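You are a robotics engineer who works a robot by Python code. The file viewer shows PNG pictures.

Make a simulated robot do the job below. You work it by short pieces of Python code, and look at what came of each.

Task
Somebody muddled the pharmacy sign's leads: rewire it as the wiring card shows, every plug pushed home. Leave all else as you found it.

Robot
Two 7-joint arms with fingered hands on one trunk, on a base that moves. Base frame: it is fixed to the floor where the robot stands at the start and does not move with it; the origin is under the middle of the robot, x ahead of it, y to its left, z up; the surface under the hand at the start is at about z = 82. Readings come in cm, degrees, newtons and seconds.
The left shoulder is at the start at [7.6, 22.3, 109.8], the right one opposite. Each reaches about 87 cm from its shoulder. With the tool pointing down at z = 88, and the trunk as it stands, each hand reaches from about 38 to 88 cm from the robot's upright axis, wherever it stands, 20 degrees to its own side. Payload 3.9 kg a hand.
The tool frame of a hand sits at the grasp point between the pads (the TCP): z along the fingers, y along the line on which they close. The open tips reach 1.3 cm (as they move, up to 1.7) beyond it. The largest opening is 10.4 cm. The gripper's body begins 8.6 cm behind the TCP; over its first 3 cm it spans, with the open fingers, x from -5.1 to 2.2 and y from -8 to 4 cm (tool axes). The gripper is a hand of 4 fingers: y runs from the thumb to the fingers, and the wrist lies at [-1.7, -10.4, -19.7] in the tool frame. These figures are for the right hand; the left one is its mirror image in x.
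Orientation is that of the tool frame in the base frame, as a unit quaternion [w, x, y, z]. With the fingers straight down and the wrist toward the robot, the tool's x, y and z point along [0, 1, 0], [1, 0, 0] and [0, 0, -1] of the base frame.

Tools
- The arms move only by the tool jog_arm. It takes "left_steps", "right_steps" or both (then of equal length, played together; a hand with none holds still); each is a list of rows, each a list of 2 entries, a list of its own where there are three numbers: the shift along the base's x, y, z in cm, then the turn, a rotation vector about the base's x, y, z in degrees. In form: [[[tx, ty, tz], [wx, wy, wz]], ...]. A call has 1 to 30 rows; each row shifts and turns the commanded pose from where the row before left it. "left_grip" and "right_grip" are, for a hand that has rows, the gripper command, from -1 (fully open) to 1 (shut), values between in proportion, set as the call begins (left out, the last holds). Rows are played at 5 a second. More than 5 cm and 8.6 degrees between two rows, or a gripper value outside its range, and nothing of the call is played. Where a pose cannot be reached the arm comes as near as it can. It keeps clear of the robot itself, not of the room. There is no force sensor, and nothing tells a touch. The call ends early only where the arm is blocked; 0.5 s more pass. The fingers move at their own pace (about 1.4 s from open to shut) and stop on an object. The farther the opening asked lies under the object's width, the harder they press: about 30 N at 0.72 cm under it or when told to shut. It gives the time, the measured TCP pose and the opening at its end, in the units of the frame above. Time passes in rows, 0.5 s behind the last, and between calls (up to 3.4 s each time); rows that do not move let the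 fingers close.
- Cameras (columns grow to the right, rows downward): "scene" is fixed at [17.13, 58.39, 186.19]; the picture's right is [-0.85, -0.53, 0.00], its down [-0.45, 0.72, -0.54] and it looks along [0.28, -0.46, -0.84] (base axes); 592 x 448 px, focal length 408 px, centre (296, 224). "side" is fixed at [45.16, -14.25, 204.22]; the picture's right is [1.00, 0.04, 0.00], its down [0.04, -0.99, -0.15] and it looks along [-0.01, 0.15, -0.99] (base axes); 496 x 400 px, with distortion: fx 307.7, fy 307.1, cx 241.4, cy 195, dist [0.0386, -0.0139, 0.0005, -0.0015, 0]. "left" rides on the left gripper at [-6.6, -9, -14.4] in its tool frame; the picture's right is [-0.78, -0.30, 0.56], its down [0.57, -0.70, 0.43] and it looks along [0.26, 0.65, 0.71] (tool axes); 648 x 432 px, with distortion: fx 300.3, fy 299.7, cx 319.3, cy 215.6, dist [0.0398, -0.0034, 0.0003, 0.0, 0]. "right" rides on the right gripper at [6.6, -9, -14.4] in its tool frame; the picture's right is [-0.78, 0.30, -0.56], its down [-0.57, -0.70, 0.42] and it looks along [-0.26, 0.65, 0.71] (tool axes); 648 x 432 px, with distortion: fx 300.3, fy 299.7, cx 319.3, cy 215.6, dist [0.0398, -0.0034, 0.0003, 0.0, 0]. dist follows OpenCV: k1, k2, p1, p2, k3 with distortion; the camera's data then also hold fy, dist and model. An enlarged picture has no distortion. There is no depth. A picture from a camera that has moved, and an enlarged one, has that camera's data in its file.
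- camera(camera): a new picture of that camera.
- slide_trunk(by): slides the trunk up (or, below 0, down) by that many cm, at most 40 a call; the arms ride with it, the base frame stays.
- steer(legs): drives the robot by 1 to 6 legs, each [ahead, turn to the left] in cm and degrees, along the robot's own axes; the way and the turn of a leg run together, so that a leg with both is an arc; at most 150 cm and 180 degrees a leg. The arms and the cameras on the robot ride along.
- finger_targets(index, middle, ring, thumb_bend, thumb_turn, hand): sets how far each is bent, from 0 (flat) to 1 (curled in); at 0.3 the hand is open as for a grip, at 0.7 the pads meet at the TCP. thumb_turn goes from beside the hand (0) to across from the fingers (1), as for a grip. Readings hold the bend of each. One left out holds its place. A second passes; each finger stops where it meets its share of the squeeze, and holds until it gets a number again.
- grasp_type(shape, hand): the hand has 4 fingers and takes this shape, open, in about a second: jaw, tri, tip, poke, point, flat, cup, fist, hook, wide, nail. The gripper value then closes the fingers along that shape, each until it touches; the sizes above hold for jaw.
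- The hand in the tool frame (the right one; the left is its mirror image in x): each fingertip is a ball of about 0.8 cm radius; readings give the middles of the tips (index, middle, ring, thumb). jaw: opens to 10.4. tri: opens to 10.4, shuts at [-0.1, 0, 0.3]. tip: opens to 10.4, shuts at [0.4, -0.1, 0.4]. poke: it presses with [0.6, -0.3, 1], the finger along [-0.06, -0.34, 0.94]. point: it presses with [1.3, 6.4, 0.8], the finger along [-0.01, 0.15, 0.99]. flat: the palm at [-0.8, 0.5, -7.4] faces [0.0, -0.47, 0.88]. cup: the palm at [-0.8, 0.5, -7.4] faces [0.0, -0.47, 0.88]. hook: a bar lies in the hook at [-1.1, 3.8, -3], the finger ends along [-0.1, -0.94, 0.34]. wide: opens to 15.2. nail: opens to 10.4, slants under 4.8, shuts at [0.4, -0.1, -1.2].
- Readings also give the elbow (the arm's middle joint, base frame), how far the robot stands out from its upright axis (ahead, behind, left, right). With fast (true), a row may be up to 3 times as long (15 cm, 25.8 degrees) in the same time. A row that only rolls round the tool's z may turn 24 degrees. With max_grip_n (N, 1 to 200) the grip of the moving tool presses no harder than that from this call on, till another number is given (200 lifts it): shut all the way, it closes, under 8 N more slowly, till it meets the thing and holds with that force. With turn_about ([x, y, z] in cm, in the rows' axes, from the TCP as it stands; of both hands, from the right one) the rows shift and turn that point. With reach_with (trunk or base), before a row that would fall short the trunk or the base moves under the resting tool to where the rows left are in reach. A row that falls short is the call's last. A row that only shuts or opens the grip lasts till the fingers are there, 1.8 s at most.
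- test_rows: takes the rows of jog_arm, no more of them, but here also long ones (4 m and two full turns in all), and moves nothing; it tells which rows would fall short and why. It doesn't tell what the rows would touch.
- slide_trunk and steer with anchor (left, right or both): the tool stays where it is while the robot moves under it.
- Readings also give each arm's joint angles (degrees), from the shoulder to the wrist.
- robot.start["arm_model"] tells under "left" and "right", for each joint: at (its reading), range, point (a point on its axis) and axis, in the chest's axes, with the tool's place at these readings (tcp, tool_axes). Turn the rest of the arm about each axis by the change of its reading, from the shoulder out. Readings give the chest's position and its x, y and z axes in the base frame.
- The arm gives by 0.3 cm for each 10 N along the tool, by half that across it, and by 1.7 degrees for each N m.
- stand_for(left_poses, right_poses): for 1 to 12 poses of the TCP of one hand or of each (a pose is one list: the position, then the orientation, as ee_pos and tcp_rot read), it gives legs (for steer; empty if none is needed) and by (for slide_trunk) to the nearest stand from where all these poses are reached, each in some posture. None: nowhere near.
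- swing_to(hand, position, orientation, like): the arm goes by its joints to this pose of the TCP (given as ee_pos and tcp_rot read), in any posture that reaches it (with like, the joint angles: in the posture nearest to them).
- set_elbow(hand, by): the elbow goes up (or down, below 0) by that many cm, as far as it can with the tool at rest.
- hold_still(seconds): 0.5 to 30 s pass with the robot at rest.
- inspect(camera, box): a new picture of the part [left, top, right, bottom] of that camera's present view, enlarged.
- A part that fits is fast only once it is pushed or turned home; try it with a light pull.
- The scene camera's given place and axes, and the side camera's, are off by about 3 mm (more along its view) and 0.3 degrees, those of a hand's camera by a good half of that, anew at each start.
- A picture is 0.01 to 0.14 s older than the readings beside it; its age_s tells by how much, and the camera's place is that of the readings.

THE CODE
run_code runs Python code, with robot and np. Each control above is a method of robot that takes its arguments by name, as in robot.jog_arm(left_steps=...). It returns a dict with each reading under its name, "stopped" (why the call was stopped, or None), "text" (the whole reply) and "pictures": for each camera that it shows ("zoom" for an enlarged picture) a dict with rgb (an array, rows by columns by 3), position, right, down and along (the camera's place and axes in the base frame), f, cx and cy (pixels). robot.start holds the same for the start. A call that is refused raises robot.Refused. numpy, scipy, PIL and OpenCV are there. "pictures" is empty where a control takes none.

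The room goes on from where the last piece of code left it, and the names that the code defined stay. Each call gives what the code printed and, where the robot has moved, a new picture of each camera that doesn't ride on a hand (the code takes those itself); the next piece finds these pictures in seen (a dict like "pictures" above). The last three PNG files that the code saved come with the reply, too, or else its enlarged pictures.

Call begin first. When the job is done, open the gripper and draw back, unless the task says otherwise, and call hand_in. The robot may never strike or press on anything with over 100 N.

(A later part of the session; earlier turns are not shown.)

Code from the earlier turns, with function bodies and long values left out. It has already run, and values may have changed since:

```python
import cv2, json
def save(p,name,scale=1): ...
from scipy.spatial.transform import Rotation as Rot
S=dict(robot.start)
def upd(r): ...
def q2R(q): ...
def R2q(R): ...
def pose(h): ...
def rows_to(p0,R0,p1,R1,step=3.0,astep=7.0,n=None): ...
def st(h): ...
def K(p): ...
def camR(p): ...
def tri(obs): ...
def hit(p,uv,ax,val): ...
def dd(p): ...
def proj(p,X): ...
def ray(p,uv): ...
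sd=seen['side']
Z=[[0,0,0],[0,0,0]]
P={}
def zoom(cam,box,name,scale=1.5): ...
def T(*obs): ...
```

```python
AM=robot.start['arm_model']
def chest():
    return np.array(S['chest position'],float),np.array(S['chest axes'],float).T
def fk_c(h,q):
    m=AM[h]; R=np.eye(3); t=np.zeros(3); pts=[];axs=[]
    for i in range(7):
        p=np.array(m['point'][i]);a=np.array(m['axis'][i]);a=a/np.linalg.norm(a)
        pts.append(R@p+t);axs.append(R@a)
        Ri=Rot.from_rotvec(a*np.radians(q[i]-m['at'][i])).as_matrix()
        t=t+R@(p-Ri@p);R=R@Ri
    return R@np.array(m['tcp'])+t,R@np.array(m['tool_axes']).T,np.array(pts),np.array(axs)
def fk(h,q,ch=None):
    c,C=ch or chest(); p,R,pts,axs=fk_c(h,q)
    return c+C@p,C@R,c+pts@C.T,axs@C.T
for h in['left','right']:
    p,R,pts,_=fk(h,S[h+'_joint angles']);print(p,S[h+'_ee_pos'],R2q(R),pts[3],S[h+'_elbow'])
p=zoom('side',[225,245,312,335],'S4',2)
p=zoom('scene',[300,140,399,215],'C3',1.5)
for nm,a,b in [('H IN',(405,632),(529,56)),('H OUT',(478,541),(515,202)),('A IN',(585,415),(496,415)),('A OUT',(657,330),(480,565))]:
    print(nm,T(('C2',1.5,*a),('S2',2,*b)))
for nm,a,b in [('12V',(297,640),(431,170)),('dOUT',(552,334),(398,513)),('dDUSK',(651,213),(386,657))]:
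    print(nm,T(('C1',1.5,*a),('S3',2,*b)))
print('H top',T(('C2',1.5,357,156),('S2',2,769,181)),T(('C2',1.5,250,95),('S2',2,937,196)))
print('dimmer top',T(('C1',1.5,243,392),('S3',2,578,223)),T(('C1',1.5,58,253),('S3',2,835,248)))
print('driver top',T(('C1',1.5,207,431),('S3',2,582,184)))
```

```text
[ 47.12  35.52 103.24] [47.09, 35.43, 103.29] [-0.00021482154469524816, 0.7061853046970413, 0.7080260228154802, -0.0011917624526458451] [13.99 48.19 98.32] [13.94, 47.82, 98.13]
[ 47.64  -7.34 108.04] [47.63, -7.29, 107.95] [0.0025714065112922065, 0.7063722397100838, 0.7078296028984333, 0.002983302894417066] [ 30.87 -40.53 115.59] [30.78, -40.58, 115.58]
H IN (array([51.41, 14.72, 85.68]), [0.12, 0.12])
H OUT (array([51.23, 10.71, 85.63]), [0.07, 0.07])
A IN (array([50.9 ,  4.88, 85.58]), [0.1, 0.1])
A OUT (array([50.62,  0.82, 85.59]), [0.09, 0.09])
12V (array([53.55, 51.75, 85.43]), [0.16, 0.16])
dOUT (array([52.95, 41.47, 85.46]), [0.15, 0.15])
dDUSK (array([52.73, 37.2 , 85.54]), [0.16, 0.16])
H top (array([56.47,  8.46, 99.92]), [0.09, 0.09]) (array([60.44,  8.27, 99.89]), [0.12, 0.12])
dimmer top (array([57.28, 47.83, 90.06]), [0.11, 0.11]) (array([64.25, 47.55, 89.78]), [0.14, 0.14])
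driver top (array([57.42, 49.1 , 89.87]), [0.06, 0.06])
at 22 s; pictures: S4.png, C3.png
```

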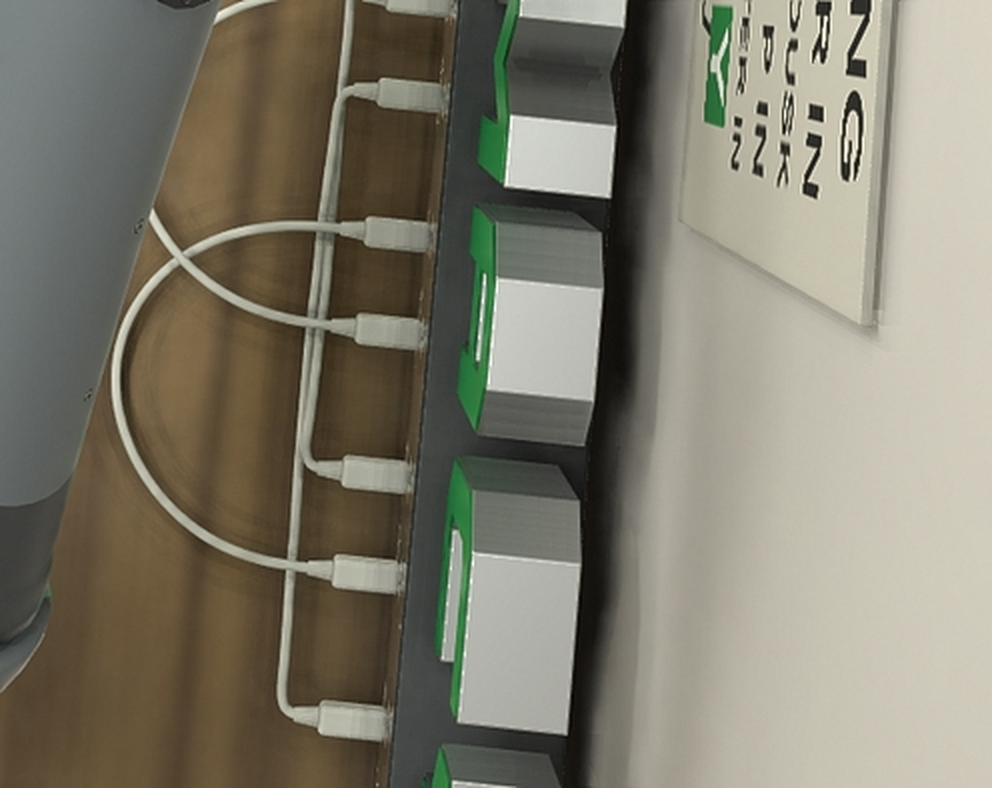

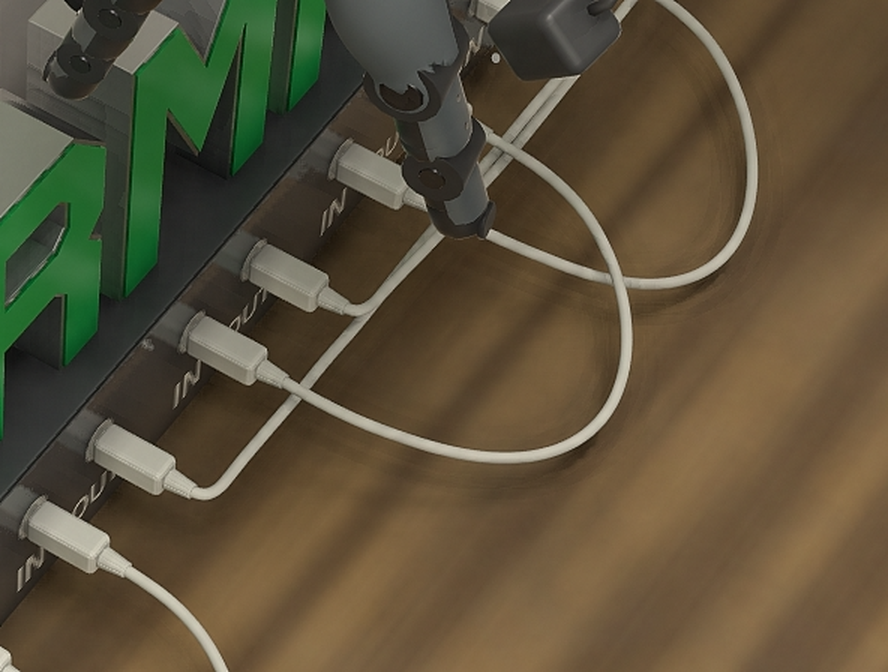

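```python
from scipy.optimize import least_squares
YAW=-3.3
def room(yaw=None):
    y=np.radians(YAW if yaw is None else yaw)
    return np.array([np.cos(y),np.sin(y),0]),np.array([-np.sin(y),np.cos(y),0]),np.array([0,0,1.])
def pinch_frame(h):
    s=-1 if h=='left' else 1
    i=np.array([s*0.78,1.3,0.34]);t=np.array([0.0,-1.5,0.3])
    e2=(i-t)/np.linalg.norm(i-t); e3=np.array([0,0,1.]);e3-=e2*(e2@e3);e3/=np.linalg.norm(e3)
    return (i+t)/2,np.array([np.cross(e2,e3),e2,e3]).T
def grasp(h,X,tilt=45,out=True,yaw=None):
    a,l,u=room(yaw); t=np.radians(tilt)
    e3=-u*np.cos(t)+a*np.sin(t); e2=(-l if h=='left' else l)*(1 if out else -1)
    Rw=np.array([np.cross(e2,e3),e2,e3]).T; o,Rp=pinch_frame(h); R=Rw@Rp.T
    return np.array(X,float)-R@o,R
def ik(h,p,R,q0,ch=None,w=0.002):
    rg=np.array(AM[h]['range']);q0=np.clip(np.array(q0,float),rg[:,0]+1,rg[:,1]-1)
    def f(q):
        pp,RR,_,_=fk(h,q,ch)
        return np.r_[pp-p,Rot.from_matrix(RR@R.T).as_rotvec()*30,w*(q-q0)]
    s=least_squares(f,q0,bounds=(rg[:,0]+0.5,rg[:,1]-0.5),max_nfev=60)
    return s.x,np.linalg.norm(s.fun[:6])
def sols(h,p,R,ch=None,n=20):
    rg=np.array(AM[h]['range']);rs=np.random.RandomState(0);out=[]
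    for k in range(n):
        q,e=ik(h,p,R,rs.uniform(rg[:,0],rg[:,1])*0.8+0.1*rg.sum(1),ch)
        if e<0.1: out.append((min((q-rg[:,0]).min(),(rg[:,1]-q).min()),q,fk(h,q,ch)[2][3]))
    out.sort(key=lambda x:-x[0]);return out
def rowX(y,back=1.55,z=86.5):
    # pinch point for socket at base y
    return np.array([50.65+3.75+0.0575*(y-0.8)-back,y,z])
for h,ys in [('left',[50,10,-10,-38]),('right',[40,5,-20])]:
    for y in ys:
        p,R=grasp(h,rowX(y)); ss=sols(h,p,R,n=12)
        print(h,y,len(ss))
        for m,q,e in ss[:4]: print('   ',round(m),q.round(),e)
```

```text
left 50 8
    60 [ -1.  86. -20.  74. -16.  55.  32.] [  9.48  51.16 106.81]
    54 [  3.  93. -32.  77.  -4.  53.  25.] [ 10.1   51.27 109.81]
    49 [ -0.  67.   4.  69. -49.  66.  47.] [ 9.79 49.08 98.75]
    45 [ 42. 102. -82.  83.  17.  52.  12.] [ 12.29  50.61 115.1 ]
left 10 9
    26 [  10.   48.  -15.  118. -115.   44.  116.] [14.39 43.12 90.8 ]
    24 [  42.   80.  -54.  120. -114.   17.  146.] [ 20.03  48.72 107.88]
    18 [ 64.  84. -92. 126. -28. -13.  60.] [ 21.35  48.22 112.43]
    14 [ 46.  82. -74. 130.  -4. -16.  31.] [ 19.77  48.89 108.58]
left -10 10
    25 [ 22.  15. -49. 119.   5. -59. -26.] [20.14 26.7  84.06]
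    24 [ 35.  29. -60. 120.   6. -53.  -5.] [25.91 32.44 89.55]
    24 [ 46.  38. -69. 120.   5. -50.  10.] [29.39 34.86 94.75]
    24 [ 52.  41. -75. 120.   4. -48.  18.] [30.9  35.54 97.63]
left -38 8
    12 [  92.   -9.  -78.   59. -150.   43. -160.] [ 33.8    6.76 109.04]
    5 [ 60. -18. -69.  64.  -2. -50.  12.] [28.5  7.1 95.6]
    5 [ 60. -18. -69.  64.  -2. -50.  11.] [28.37  7.05 95.48]
    2 [ 54. -21. -64.  62.  -7. -49.   5.] [26.42  6.22 94.02]
right 40 8
    3 [  92.  -20.  -69.   35. -152.   39. -168.] [ 30.28  -2.18 107.64]
    1 [ 78. -22. -79.  44.  10. -44.  28.] [ 29.11  -3.01 101.89]
    1 [ 78. -22. -79.  44.  10. -44.  28.] [ 29.11  -3.01 101.89]
    1 [  88.  -21.  -63.   36. -158.   41. -171.] [ 30.29  -2.49 106.43]
right 5 10
    22 [  6.  -1. -38. 122.  -1. -64. -45.] [ 12.45 -19.56  81.4 ]
    21 [ 17.  18. -46. 123.   2. -60. -24.] [ 18.24 -28.5   83.62]
    20 [  5.  -3. -38. 122.  -1. -64. -47.] [ 12.03 -18.82  81.41]
    20 [ 31.  34. -57. 124.   3. -56.  -2.] [ 23.92 -34.98  89.4 ]
right -20 8
    23 [ 10.  93. -32. 121. -78.   7. 108.] [ 11.48 -51.02 110.15]
    21 [  90.  100. -115.  123. -105.   -5.  146.] [ 15.46 -49.07 119.06]
    20 [ 17.  96. -45. 124. -52.  -1.  82.] [ 11.98 -50.91 111.76]
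    16 [ 12.  95. -43. 128. -23.  -5.  50.] [ 11.37 -51.03 110.84]
at 22 s; pictures: none, as the robot has not moved
```

```python
def jog(h,rows,grip=None,**kw):
    out=None
    for i in range(0,len(rows),30):
        a={h+'_steps':rows[i:i+30]}
        if grip is not None: a[h+'_grip']=float(grip)
        out=upd(robot.jog_arm(**a,**kw))
        if out.get('stopped'): break
    return out
CMD={}
def goto(h,p,R,step=3.0,astep=6.0,grip=None,base=None,n=None,**kw):
    p0,R0=base if base is not None else pose(h)
    r=jog(h,rows_to(p0,R0,p,R,step,astep,n),grip,**kw)
    pm,Rm=pose(h)
    print(' goto',h,'err',pm-p,'ang',Rot.from_matrix(Rm@R.T).as_rotvec(degrees=True),'elb',S[h+'_elbow'],'j',np.round(S[h+'_joint angles']),'w',S[h+'_width'])
    return r
r=upd(robot.slide_trunk(by=8)); st('left'); st('right')
p,R=grasp('left',[42,32,103])
p0,R0=pose('left')
t=robot.test_rows(left_steps=rows_to(p0,R0,p,R,3,6)); print(t['text'])
```

```text
left [47.13, 35.46, 111.21] [0.0, 0.706, 0.708, -0.001] w 9.65 j [11.5, 62.4, 20.6, 134.2, 65.1, -102.3, 33.3] elb [13.95, 48.14, 106.22] t 23.3
right [47.65, -7.42, 116.03] [0.003, 0.707, 0.707, 0.003] w 10.37 j [79.5, 62.3, -39.5, 115.1, -107.6, 101.4, -117.0] elb [30.86, -40.8, 123.18] t 23.3
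left hand would fall short: row 8, 10 (row 8: joint 1, 4 at its end (1 is at the shoulder); short by 0.8 cm and 6.0 degrees; another posture of the arm reaches the last pose; with reach_with the robot looks for a place from which the rows are in reach)
left fingertips at the last pose, as now bent (base frame): [[42.1, 26.1, 103.8], [39.5, 32.9, 107.5], [40.2, 33.7, 109.3], [41.4, 37.9, 102.3]]
at 23 s; pictures: scene, side
```

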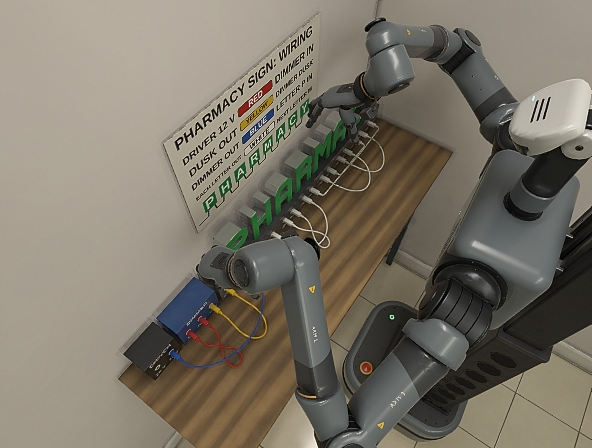

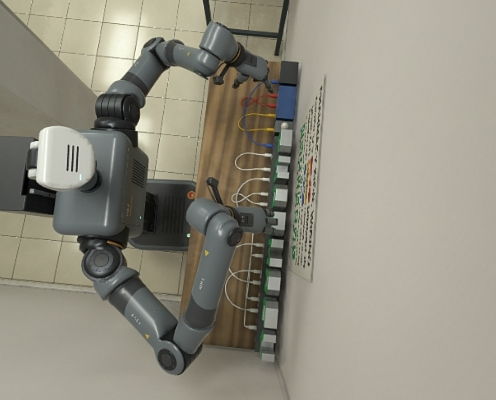

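```python
r=jog('left',[Z],grip=0.55)
p,R=grasp('left',[47,36,98])
p0,R0=pose('left')
t=robot.test_rows(left_steps=rows_to(p0,R0,p,R,3,6)); print(t['text'])
for m,q,e in sols('left',p,R,n=12): print('   ',round(m),q.round(),e)
```

```text
every row is in reach
left fingertips at the last pose, as now bent (base frame): [[47.0, 34.1, 98.0], [44.6, 37.0, 102.4], [45.3, 37.8, 104.2], [47.1, 38.1, 97.9]]
    22 [-44.  80.  23. 112. -33.  38.  49.] [ -1.01  50.27 115.82]
    21 [  88.  126. -126.  123.    5.   31.   15.] [  1.75  48.93 126.56]
    18 [  69.  125. -109.  126.   16.   31.    7.] [  2.74  48.55 128.69]
    15 [ 33. 127. -75. 129.  36.  34.  -6.] [  4.94  47.24 132.38]
    13 [-16.  38.  33. 131.  92. -74. -85.] [ 1.75 41.36 96.46]
    11 [  16.  128.  -43.  117. -152.  -37. -161.] [  7.26  46.14 134.33]
    10 [  14.  128.  -42.  116. -150.  -37. -162.] [  7.45  46.   134.52]
    1 [ 114.   14.  132.  111.  -63. -113.  171.] [ 36.23  18.91 129.97]
    1 [  14.    2.   47.  131.   65. -114.  -92.] [16.34 24.97 90.27]
    1 [  14.    2.   47.  131.   65. -114.  -92.] [16.34 24.98 90.27]
at 27 s; pictures: scene, side
```

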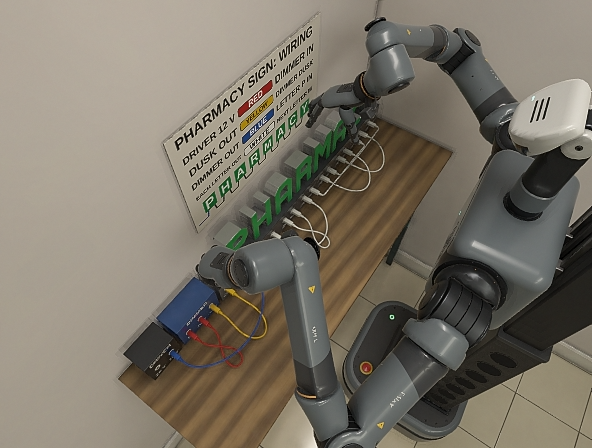

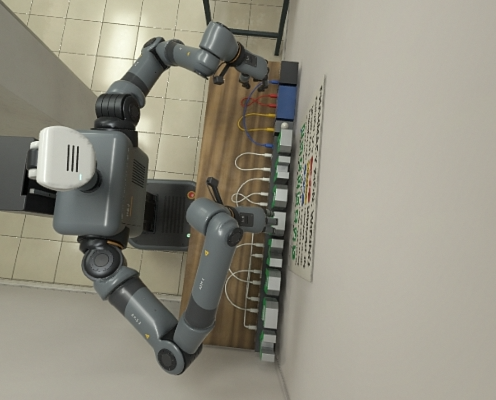

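```python
print(hit(sd,(104,115),2,0),hit(sd,(104,103),2,0),hit(sd,(212,50),2,0))
r=goto('left',p,R)
def cam(h,name,scale=1.5):
    p=robot.camera(camera=h)['pictures'][h];P[name]=p;save(p,name+'.png',scale);return p
cam('left','L2')
```

```text
[-53.61  69.11   0.  ] [-54.52  77.87   0.  ] [ 18.15 121.71   0.  ]
 goto left err [ 0.07 -0.01  0.04] ang [-0.07 -0.25 -0.39] elb [1.99, 41.51, 96.17] j [-15.  38.  33. 130.  92. -75. -85.] w 2.34
at 31 s; pictures: scene, side, L2.png
```

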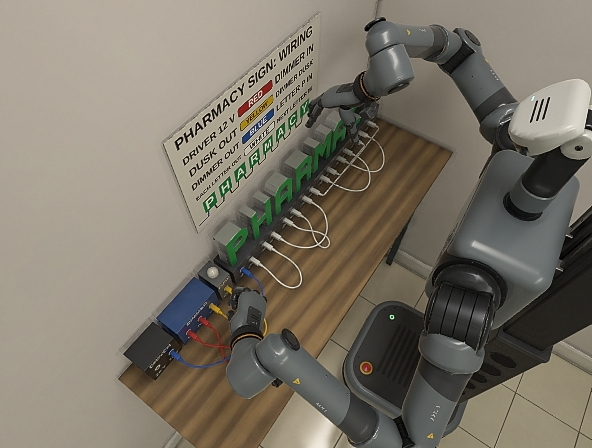

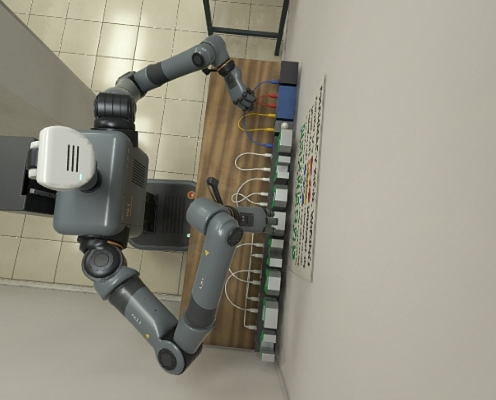

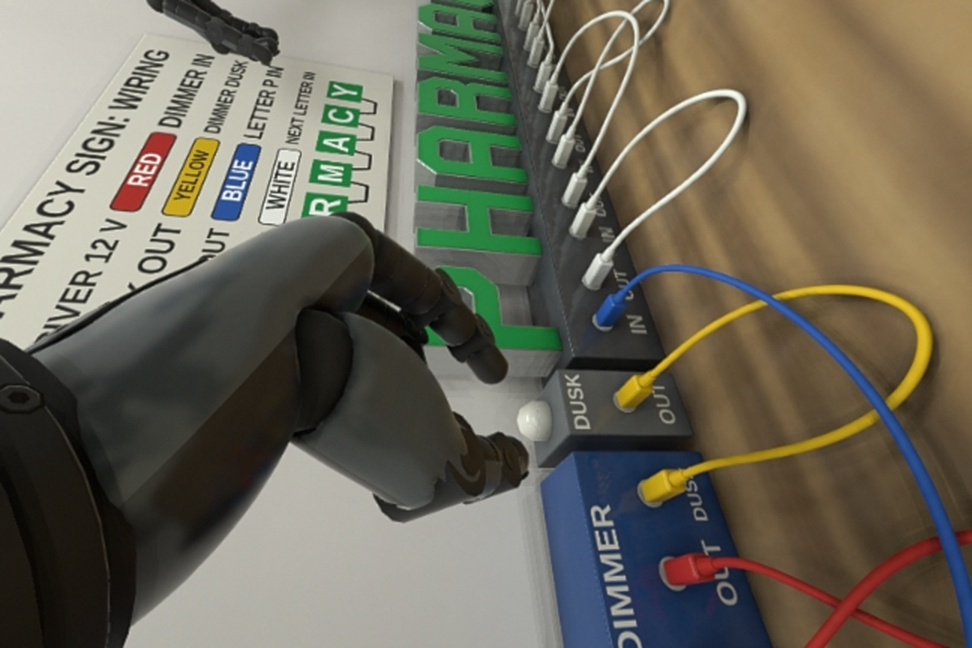

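```python
BASE={}
def look(camname,X,half,name,scale=1.5,sv=True):
    p=robot.camera(camera=camname)['pictures'][camname]
    uv=proj(p,X)[0]; H,W=p['rgb'].shape[:2]
    d=np.dot(np.array(X)-p['position'],p['along']); hh=max(half*p['f']/d,H/12); hw=hh*W/H
    u=np.clip(uv[0],hw,W-hw);v=np.clip(uv[1],hh,H-hh)
    z=robot.inspect(camera=camname,box=[int(round(u-hw)),int(round(v-hh)),int(round(u+hw)),int(round(v+hh))])['pictures']['zoom']
    P[name]=z;P[name+'f']=p
    if sv: save(z,name+'.png',scale)
    return z
for i,(y,z) in enumerate([(52,96),(60,96),(56,92)]):
    p,R=grasp('left',[48,y,z]); goto('left',p,R)
    look('left',[57.4,55,86.3],5,'V%d'%i)
```

```text
goto left err [0.03 0.21 0.14] ang [ 0.15  0.06 -0.08] elb [6.46, 44.56, 99.37] j [  -6.   46.   41.   98.  102.  -87. -104.] w 2.34
 goto left err [-0.13 -0.2  -0.33] ang [-0.08 -0.04  0.2 ] elb [9.5, 46.91, 102.06] j [   1.   54.   42.   78.  103.  -94. -114.] w 2.34
 goto left err [-0.11  0.12  0.26] ang [ 0.04  0.05 -0.12] elb [7.85, 44.78, 99.72] j [  -3.   47.   40.   86.  101.  -90. -113.] w 2.34
at 35 s; pictures: scene, side, V0.png, V1.png, V2.png
```

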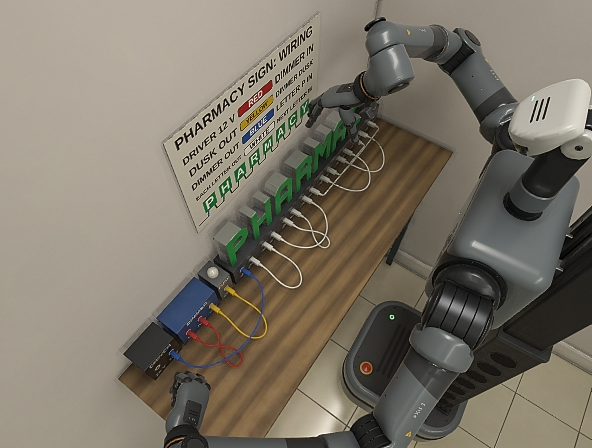

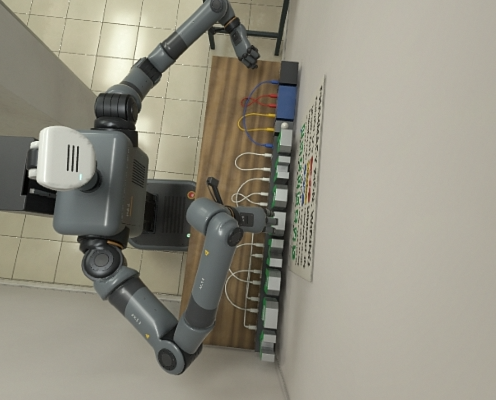

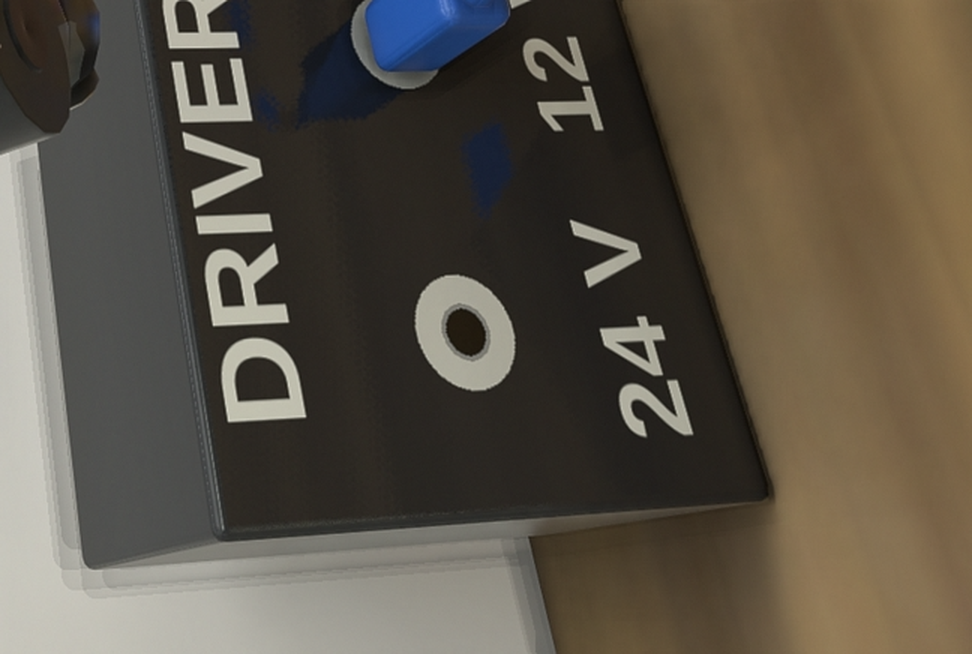

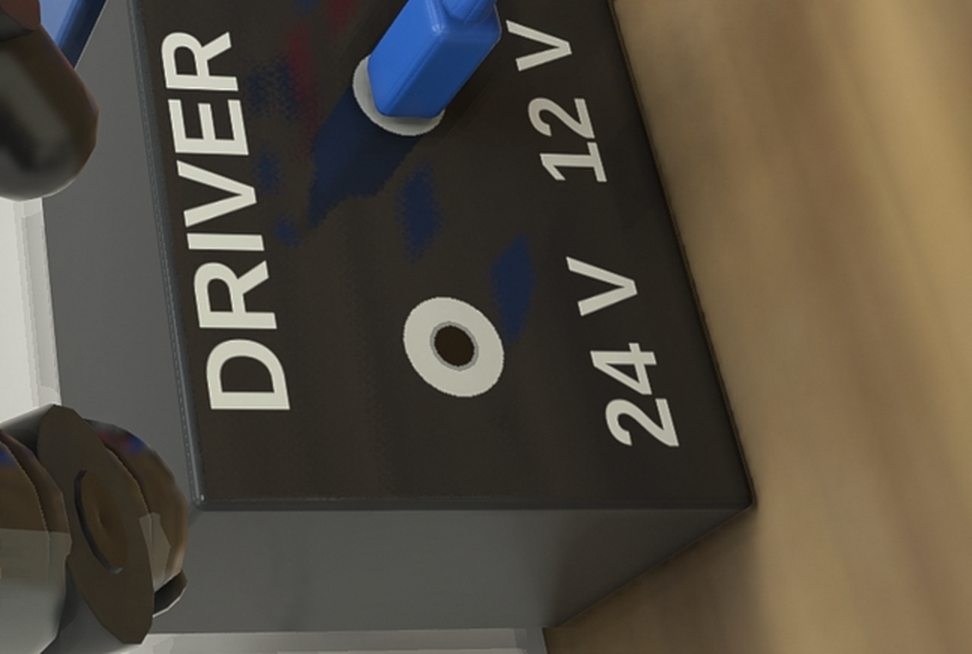

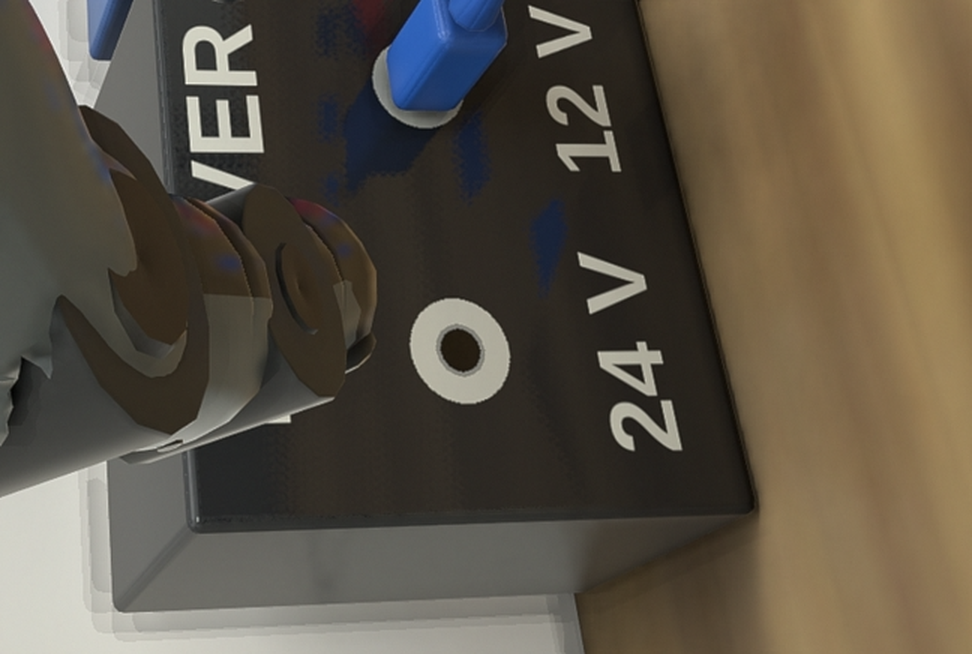

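```python
print('24V',T(('V0',1.5,466,331),('V1',1.5,454,345),('V2',1.5,460,350)))
print('top corner',T(('V0',1.5,222,534),('V1',1.5,202,503),('V2',1.5,196,526)))
print('bot corner',T(('V0',1.5,770,498),('V1',1.5,752,507),('V2',1.5,756,512)))
print('D corner',T(('V0',1.5,306,418),('V1',1.5,289,409)))
print('V corner',T(('V0',1.5,570,220),('V1',1.5,566,257),('V2',1.5,578,253)))
for k in ['V0','V1','V2']: print(P[k]['position'],P[k]['along'],P[k]['age_s'])
print(repr(P['V2']['position']),repr(P['V2']['along'].tolist()))
st('left')
```

```text
24V (array([58.15, 54.94, 86.45]), [0.16, 0.08, 0.09])
top corner (array([58.48, 57.34, 90.83]), [0.15, 0.07, 0.08])
bot corner (array([58.57, 57.39, 81.93]), [0.16, 0.08, 0.08])
D corner (array([58.41, 55.9 , 89.21]), [0.11, 0.11])
V corner (array([58.1 , 53.38, 84.13]), [0.15, 0.08, 0.08])
[ 32.25  60.1  100.39] [ 0.77 -0.61 -0.2 ] 0.038
[ 32.04  67.86 100.14] [ 0.77 -0.61 -0.19] 0.02
[32.3  64.16 96.64] [ 0.77 -0.61 -0.2 ] 0.051
array([32.3 , 64.16, 96.64]) [0.7674, -0.6103, -0.1966]
left [47.95, 56.13, 92.77] [0.069, 0.919, 0.095, 0.376] w 2.34 j [-2.9, 47.2, 40.4, 86.0, 100.9, -89.9, -113.4] elb [7.85, 44.78, 99.72] t 34.7
at 35 s; pictures: none, as the robot has not moved
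```

```python
from scipy.ndimage import map_coordinates, gaussian_filter
def rect(p,X,hw=2.0,hh=None,res=0.02,yaw=None):
    a,l,u=room(yaw); hh=hh or hw
    s=np.arange(-hw,hw+1e-9,res);t=np.arange(-hh,hh+1e-9,res)
    G=np.array(X)[None,None,:]-s[None,:,None]*l-t[:,None,None]*u
    uv=proj(p,G.reshape(-1,3)).reshape(len(t),len(s),2).astype(np.float32)
    return cv2.remap(p['rgb'],uv[...,0],uv[...,1],cv2.INTER_CUBIC)
def ringfit(p,X,R0=0.9,srch=1.0,res=0.02,ret=False):
    a,l,u=room(); hw=srch+1.3
    im=rect(p,X,hw,res=res); g=im.astype(float).min(2); n=g.shape[0];c=(n-1)/2
    k=int(1.15/res);yy,xx=np.mgrid[-k:k+1,-k:k+1]*res;rr=np.hypot(xx,yy)
    ker=((rr<R0)&(rr>R0-0.2))*1.0;ker/=ker.sum();o=((rr>R0)&(rr<R0+0.2))*1.0;ker-=o/o.sum()
    sc=cv2.matchTemplate(g.astype(np.float32),ker.astype(np.float32),cv2.TM_CCORR)
    iy,ix=np.unravel_index(sc.argmax(),sc.shape);cx,cy=ix+k,iy+k
    gs=gaussian_filter(g,1.0);th=np.radians(np.arange(0,360,4));rs=np.arange(R0-0.2,R0+0.2,0.005)/res
    pts=[];w=[]
    for t in th:
        v=map_coordinates(gs,[cy+rs*np.sin(t),cx+rs*np.cos(t)],order=3,prefilter=False);d=-np.gradient(v);j=d.argmax()
        pts.append([cx+rs[j]*np.cos(t),cy+rs[j]*np.sin(t)]);w.append(d[j])
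    pts=np.array(pts);w=np.array(w);pts=pts[w>0.4*np.percentile(w,85)]
    f=least_squares(lambda x:np.hypot(*(pts-x[:2]).T)-x[2],[cx,cy,R0/res],loss='cauchy',f_scale=0.7)
    Xc=np.array(X)-(f.x[0]-c)*res*l-(f.x[1]-c)*res*u
    if ret:
        im=im.copy();cv2.circle(im,(int(round(f.x[0]*16)),int(round(f.x[1]*16))),int(f.x[2]*res/res*16),(255,0,0),1,cv2.LINE_AA,4)
        return Xc,f.x[2]*res,int((abs(f.fun)<1.2).sum()),im
    return Xc,f.x[2]*res,int((abs(f.fun)<1.2).sum())
X24=np.array([58.15,54.94,86.45])
for k in['V0','V1','V2']: print(ringfit(P[k],X24))
C={'left':list(pose('left'))}
def mv(h,p=None,R=None,d=None,step=3.0,astep=6.0,grip=None,n=None,quiet=False,**kw):
    p0,R0=C[h]
    if p is None: p=p0+np.array(d if d is not None else [0,0,0],float)
    if R is None: R=R0
    r=jog(h,rows_to(p0,R0,p,R,step,astep,n),grip,**kw)
    pm,Rm=pose(h)
    C[h]=[np.array(p,float),R] if not r.get('stopped') else [pm,Rm]
    if not quiet: print(' mv',h,'at',pm,'err',pm-p,'ang',Rot.from_matrix(Rm@R.T).as_rotvec(degrees=True),'elb',S[h+'_elbow'],'j',np.round(S[h+'_joint angles']),'w',S[h+'_width'])
    return r
def cmdcam(z,h):
    # camera re-placed at the commanded pose
    pm,Rm=pose(h);pc,Rc=C[h];D=Rc@Rm.T;q=dict(z)
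    q['position']=pc+D@(np.array(z['position'])-pm)
    for k in['right','down','along']: q[k]=D@np.array(z[k])
    return q
for d in [[0,0,0],[0,-.5,0],[0,-.5,0],[0,-.5,0],[0,.5,0],[0,.5,0],[0,0,.5],[0,0,.5],[0,0,-.5],[0,0,-.5],[0,-4,0],[0,4,0],[1,0,0],[1,0,0]]:
    mv('left',d=d,quiet=True); z=look('left',X24,3.5,'tmp',sv=False)
    A=ringfit(z,X24);B=ringfit(cmdcam(z,'left'),X24)
    print(d,'err',pose('left')[0]-C['left'][0],'meas',A[0],'cmd',B[0],round(B[1],3),B[2])
```

```text
(array([58.15, 54.87, 86.31]), np.float64(0.8162739658201369), 90)
(array([58.15, 54.97, 86.55]), np.float64(0.8160985336563771), 90)
(array([58.15, 55.01, 86.52]), np.float64(0.8131027109662696), 90)
[0, 0, 0] err [-0.01 -0.01  0.03] meas [58.15 54.99 86.52] cmd [58.15 55.01 86.49] 0.812 90
[0, -0.5, 0] err [ 0.25 -0.11 -0.1 ] meas [58.15 54.89 86.49] cmd [58.15 54.92 86.5 ] 0.823 90
[0, -0.5, 0] err [ 0.14  0.03 -0.09] meas [58.14 54.84 86.37] cmd [58.14 54.76 86.41] 0.825 90
[0, -0.5, 0] err [ 0.31 -0.12 -0.07] meas [58.15 54.87 86.39] cmd [58.15 54.89 86.34] 0.825 90
[0, 0.5, 0] err [ 0.34 -0.09 -0.13] meas [58.15 54.93 86.37] cmd [58.15 54.92 86.36] 0.827 90
[0, 0.5, 0] err [ 0.3   0.04 -0.13] meas [58.14 54.84 86.39] cmd [58.14 54.71 86.43] 0.829 90
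[0, 0, 0.5] err [ 0.29 -0.01 -0.26] meas [58.15 54.9  86.55] cmd [58.14 54.82 86.69] 0.823 90
[0, 0, 0.5] err [ 0.1  -0.06 -0.15] meas [58.15 54.95 86.64] cmd [58.15 54.97 86.75] 0.816 90
[0, 0, -0.5] err [ 0.28  0.1  -0.09] meas [58.16 55.04 86.39] cmd [58.15 54.85 86.37] 0.825 90
[0, 0, -0.5] err [ 0.26  0.07 -0.17] meas [58.15 54.91 86.52] cmd [58.14 54.76 86.58] 0.823 90
[0, -4, 0] err [ 0.18 -0.07 -0.15] meas [58.16 55.05 86.45] cmd [58.16 55.09 86.53] 0.819 90
[0, 4, 0] err [ 0.14 -0.05 -0.17] meas [58.15 55.   86.33] cmd [58.15 55.   86.45] 0.818 90
[1, 0, 0] err [ 0.23  0.2  -0.15] meas [58.15 55.   86.42] cmd [58.14 54.73 86.48] 0.822 90
[1, 0, 0] err [ 0.24  0.08 -0.14] meas [58.15 54.99 86.38] cmd [58.14 54.85 86.42] 0.827 90
at 43 s; pictures: scene, side, 099_zoom.png, 102_zoom.png, 105_zoom.png
```

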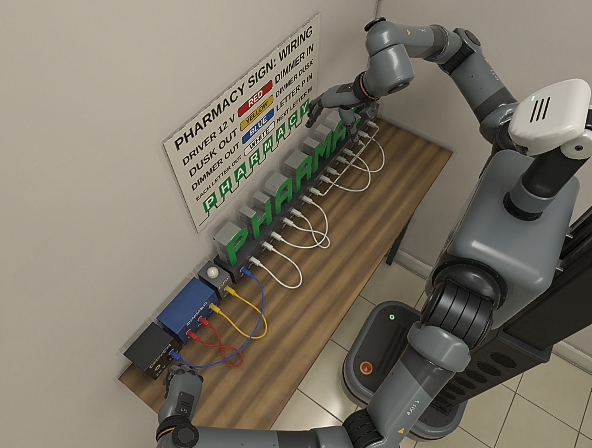

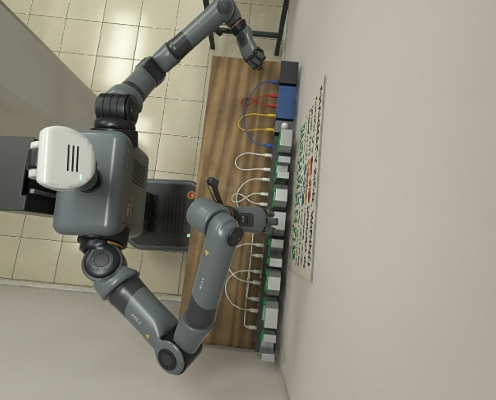

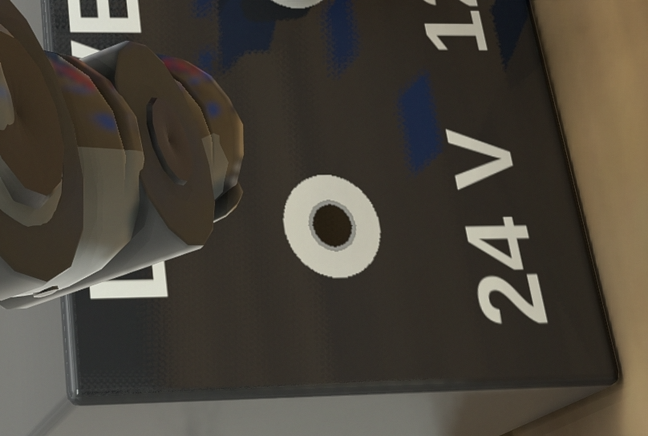

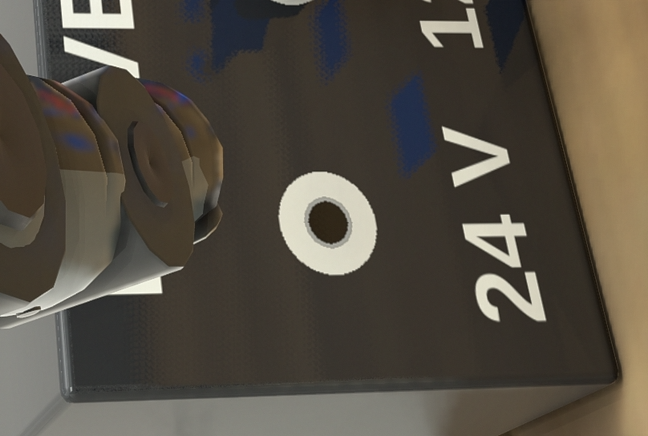

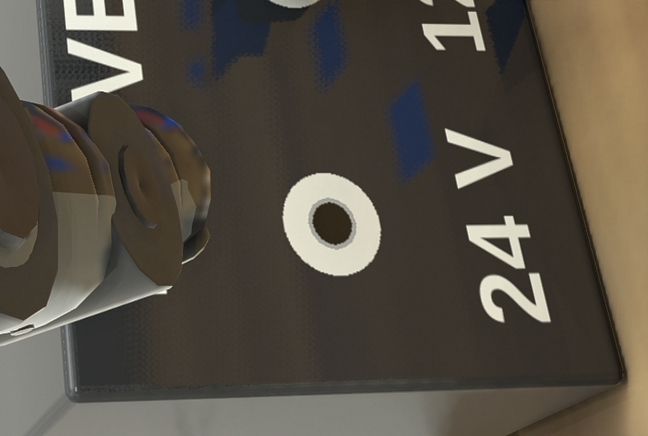

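```python
views=[]
for i,(x,y,z) in enumerate([(50,64,92),(50,58,100),(47,52,95),(51,48,96),(48,44,94),(51,40,97),(48,36,94)]):
    p,R=grasp('left',[x,y,z]); mv('left',p,R)
    f=robot.camera(camera='left')['pictures']['left']; P['W%df'%i]=f
    zz=look('left',[57.6,min(y-4,52),86],8,'W%d'%i,sv=False); views.append(zz)
ims=[rect(v,[57.3,46,86],15,5.5,res=0.03) for v in views]
save(np.vstack(ims[:4]),'a.png');save(np.vstack(ims[4:]),'b.png')
```

```text
mv left at [50.18 63.94 92.29] err [ 0.12 -0.07 -0.22] ang [-0.22 -0.1  -0.35] elb [15.06, 47.6, 105.31] j [  15.   58.   34.   53.   99.  -97. -128.] w 2.34
 mv left at [ 50.11  57.89 100.5 ] err [ 0.05 -0.12 -0.01] ang [-0.01  0.16 -0.02] elb [10.76, 47.38, 103.39] j [   4.   56.   40.   82.  104.  -93. -107.] w 2.34
 mv left at [47.28 52.04 95.52] err [0.22 0.03 0.01] ang [-0.    0.05 -0.01] elb [5.45, 44.17, 98.31] j [  -8.   45.   42.   99.  102.  -87. -105.] w 2.34
 mv left at [51.4  47.99 96.51] err [ 0.34 -0.02 -0.  ] ang [ 0.04  0.19 -0.14] elb [8.02, 43.73, 98.21] j [  -3.   45.   36.  102.   98.  -83. -100.] w 2.34
 mv left at [48.31 44.09 94.33] err [ 0.25  0.08 -0.18] ang [-0.    0.05 -0.01] elb [4.11, 41.77, 96.31] j [-11.  39.  36. 114.  96. -80. -98.] w 2.34
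 mv left at [51.41 40.17 97.44] err [ 0.35  0.16 -0.07] ang [-0.    0.05 -0.01] elb [6.36, 42.86, 96.55] j [ -6.  41.  31. 117.  92. -77. -90.] w 2.34
 mv left at [48.22 36.1  94.5 ] err [ 0.16  0.09 -0.01] ang [-0.    0.05 -0.01] elb [2.24, 39.99, 95.32] j [-15.  35.  28. 127.  88. -73. -90.] w 2.34
at 50 s; pictures: scene, side, a.png, b.png
```

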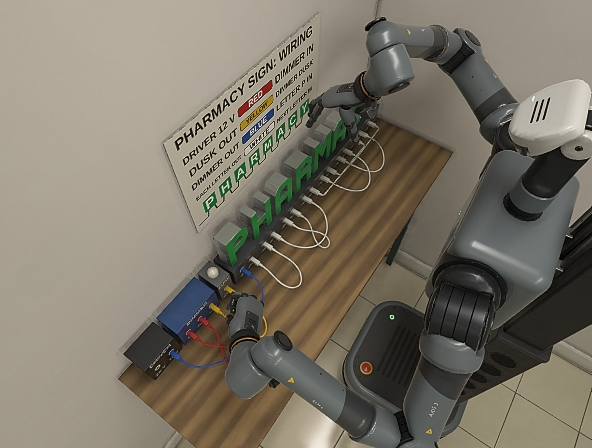

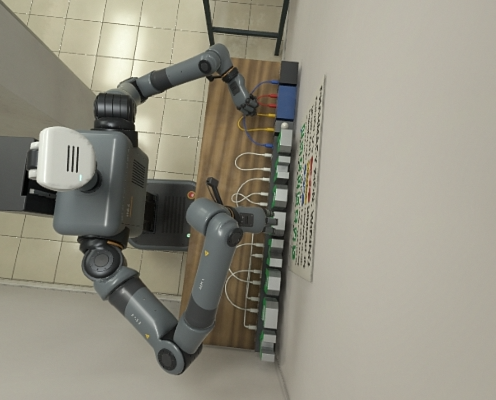

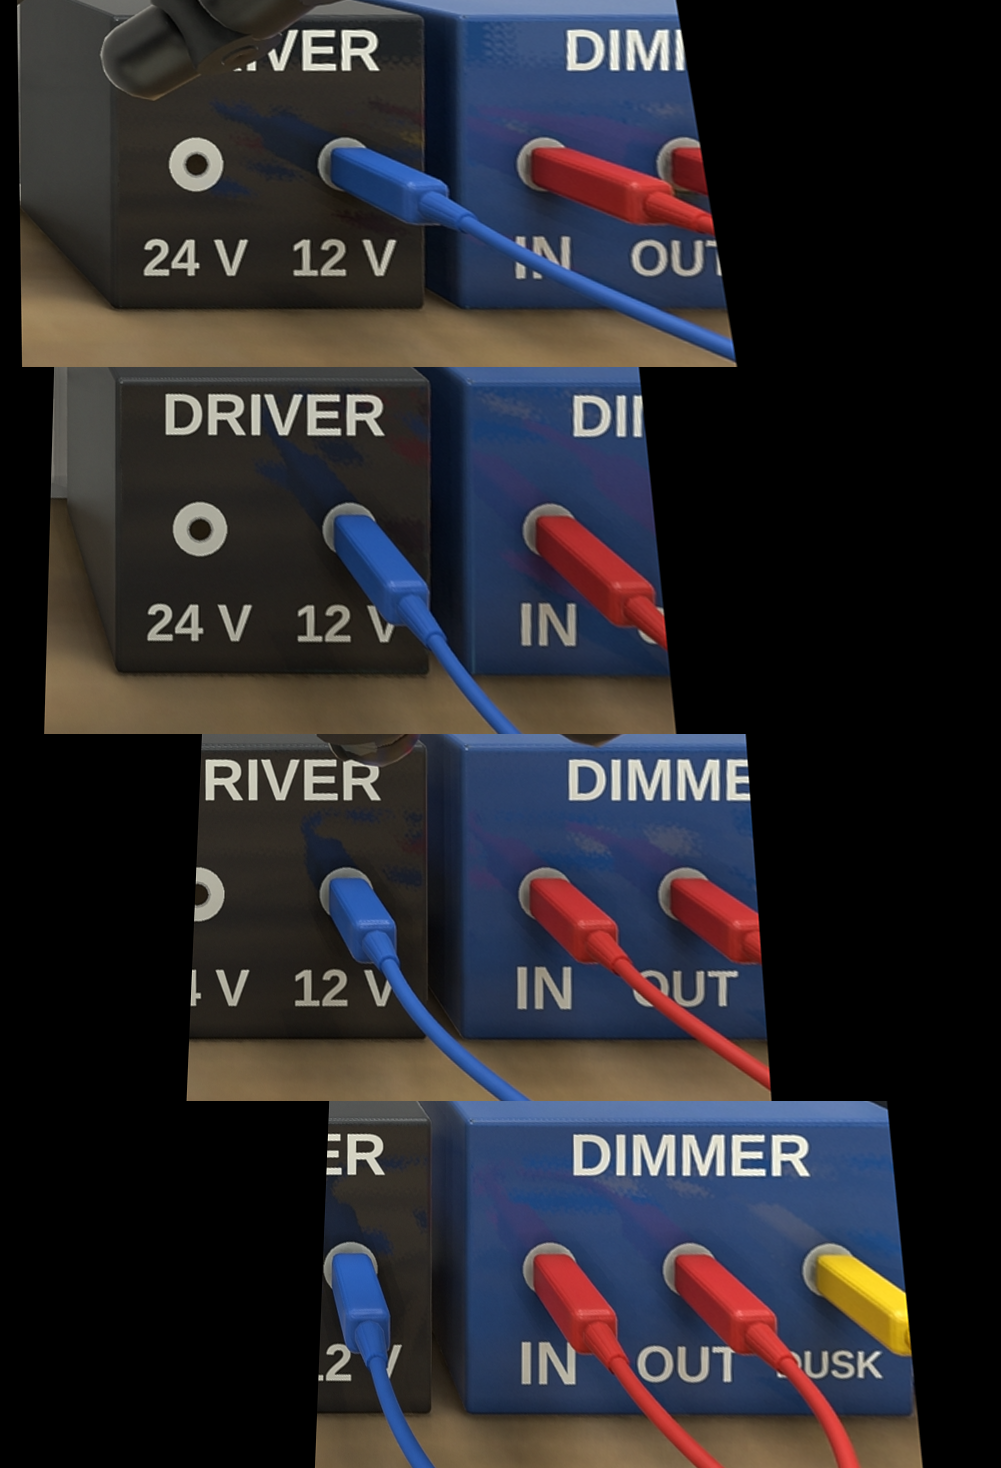

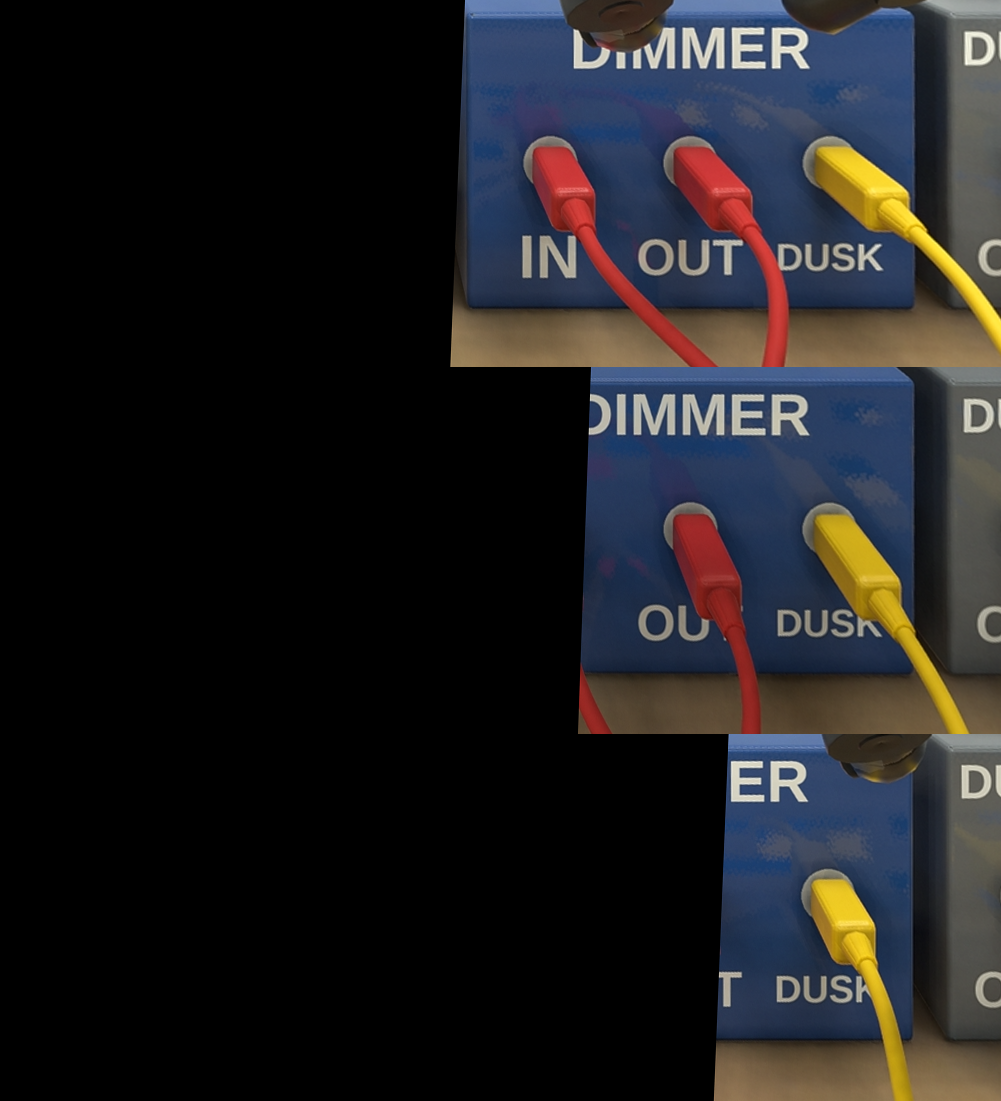

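```python
a_,l_,u_=room()
O=np.array([57.3,46,86.])
def inview(p,X,m=1.0):
    a,l,u=room();H,W=p['rgb'].shape[:2]
    uv=proj(p,[X+l*m,X-l*m,X+u*m,X-u*m]);return (uv>0).all() and (uv[:,0]<W).all() and (uv[:,1]<H).all()
def ringtri(vs,X,verbose=True):
    obs=[];info=[]
    for v in vs:
        if not inview(v,X): continue
        c,rad,n=ringfit(v,X,R0=0.8,srch=0.5)
        info.append((np.round(c[1:],2).tolist(),round(float(rad),3),n))
        if n>=28 and abs(rad-0.8)<0.05: obs.append((v,proj(v,c)[0]))
    if verbose: print('   ',info)
    return tri(obs) if len(obs)>1 else None
allv=views+[P['V0'],P['V1'],P['V2']]
for nm,px in [('24V',199),('12V',349),('dIN',549),('dOUT',689),('dDUSK',828)]:
    X=O+l_*(500-px)*0.03+u_*0.62
    print(nm,ringtri(allv,X))
```

```text
[([55.12, 86.58], 0.805, 90), ([55.0, 86.65], 0.81, 90), ([54.94, 86.49], 0.806, 90), ([55.14, 86.72], 0.806, 90), ([55.12, 86.65], 0.803, 90)]
24V (array([58.05, 54.96, 86.5 ]), [0.01, 0.06, 0.13, 0.1, 0.09])
    [([50.66, 86.58], 0.804, 58), ([50.52, 86.63], 0.81, 55), ([50.61, 86.7], 0.808, 56), ([50.67, 86.71], 0.807, 56), ([50.67, 86.64], 0.805, 56)]
12V (array([57.68, 50.56, 86.6 ]), [0.06, 0.1, 0.04, 0.05, 0.05])
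    [([44.69, 86.58], 0.809, 54), ([44.51, 86.6], 0.813, 55), ([44.64, 86.7], 0.812, 56), ([44.51, 86.45], 0.812, 55), ([44.5, 86.62], 0.812, 57)]
dIN (array([57.32, 44.5 , 86.54]), [0.05, 0.07, 0.11, 0.13, 0.04])
    [([40.46, 86.69], 0.812, 55), ([40.32, 86.44], 0.814, 55), ([40.31, 86.61], 0.816, 55), ([40.31, 86.65], 0.81, 58)]
dOUT (array([57.11, 40.27, 86.52]), [0.11, 0.15, 0.04, 0.03])
    [([36.13, 86.42], 0.817, 55), ([36.13, 86.61], 0.818, 56), ([36.14, 86.63], 0.813, 56), ([36.18, 86.66], 0.812, 58)]
dDUSK (array([56.68, 36.19, 86.61]), [0.14, 0.03, 0.05, 0.06])
at 50 s; pictures: none, as the robot has not moved
```

```python
def H_(n,s,u,v,ax,val): return hit(P[n],((u+0.5)/s-0.5,(v+0.5)/s-0.5),ax,val)
pts=[]
for nm,n,u,v in [('12V','S3',431,170),('dOUT','S3',398,513),('dDUSK','S3',386,657),('dusk','S1',365,134),('PIN','S1',343,364),('POUT','S1',330,505),('HIN','S2',529,56),('HOUT','S2',515,202),('AIN','S2',496,415),('AOUT','S2',480,565),('MOUT','S4',357,90),('A2IN','S4',341,229),('A2OUT','S4',332,326),('CIN','S4',318,468),('COUT','S4',308,568),('YIN','S4',295,713)]:
    x=H_(n,2,u,v,2,86.55);pts.append(x);print(nm,x)
pts=np.array(pts);c=np.polyfit(pts[:,1],pts[:,0],1);print(c,np.degrees(np.arctan(c[0])),pts[:,0]-np.polyval(c,pts[:,1]))
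```

```text
12V [53.62 51.21 86.55]
dOUT [53.01 41.04 86.55]
dDUSK [52.81 36.84 86.55]
dusk [52.43 30.88 86.55]
PIN [52.04 24.31 86.55]
POUT [51.82 20.34 86.55]
HIN [51.48 14.56 86.55]
HOUT [51.25 10.55 86.55]
AIN [50.94  4.76 86.55]
AOUT [50.66  0.73 86.55]
MOUT [ 49.61 -18.79  86.55]
A2IN [ 49.15 -24.57  86.55]
A2OUT [ 48.93 -28.55  86.55]
CIN [ 48.58 -34.3   86.55]
COUT [ 48.32 -38.3   86.55]
YIN [ 48.02 -44.02  86.55]
[ 0.06 50.62] 3.370047502342056 [-0.02 -0.03  0.02 -0.01 -0.01  0.    0.    0.    0.04 -0.    0.09 -0.02
 -0.01 -0.02 -0.04 -0.01]
at 50 s; pictures: none, as the robot has not moved
```

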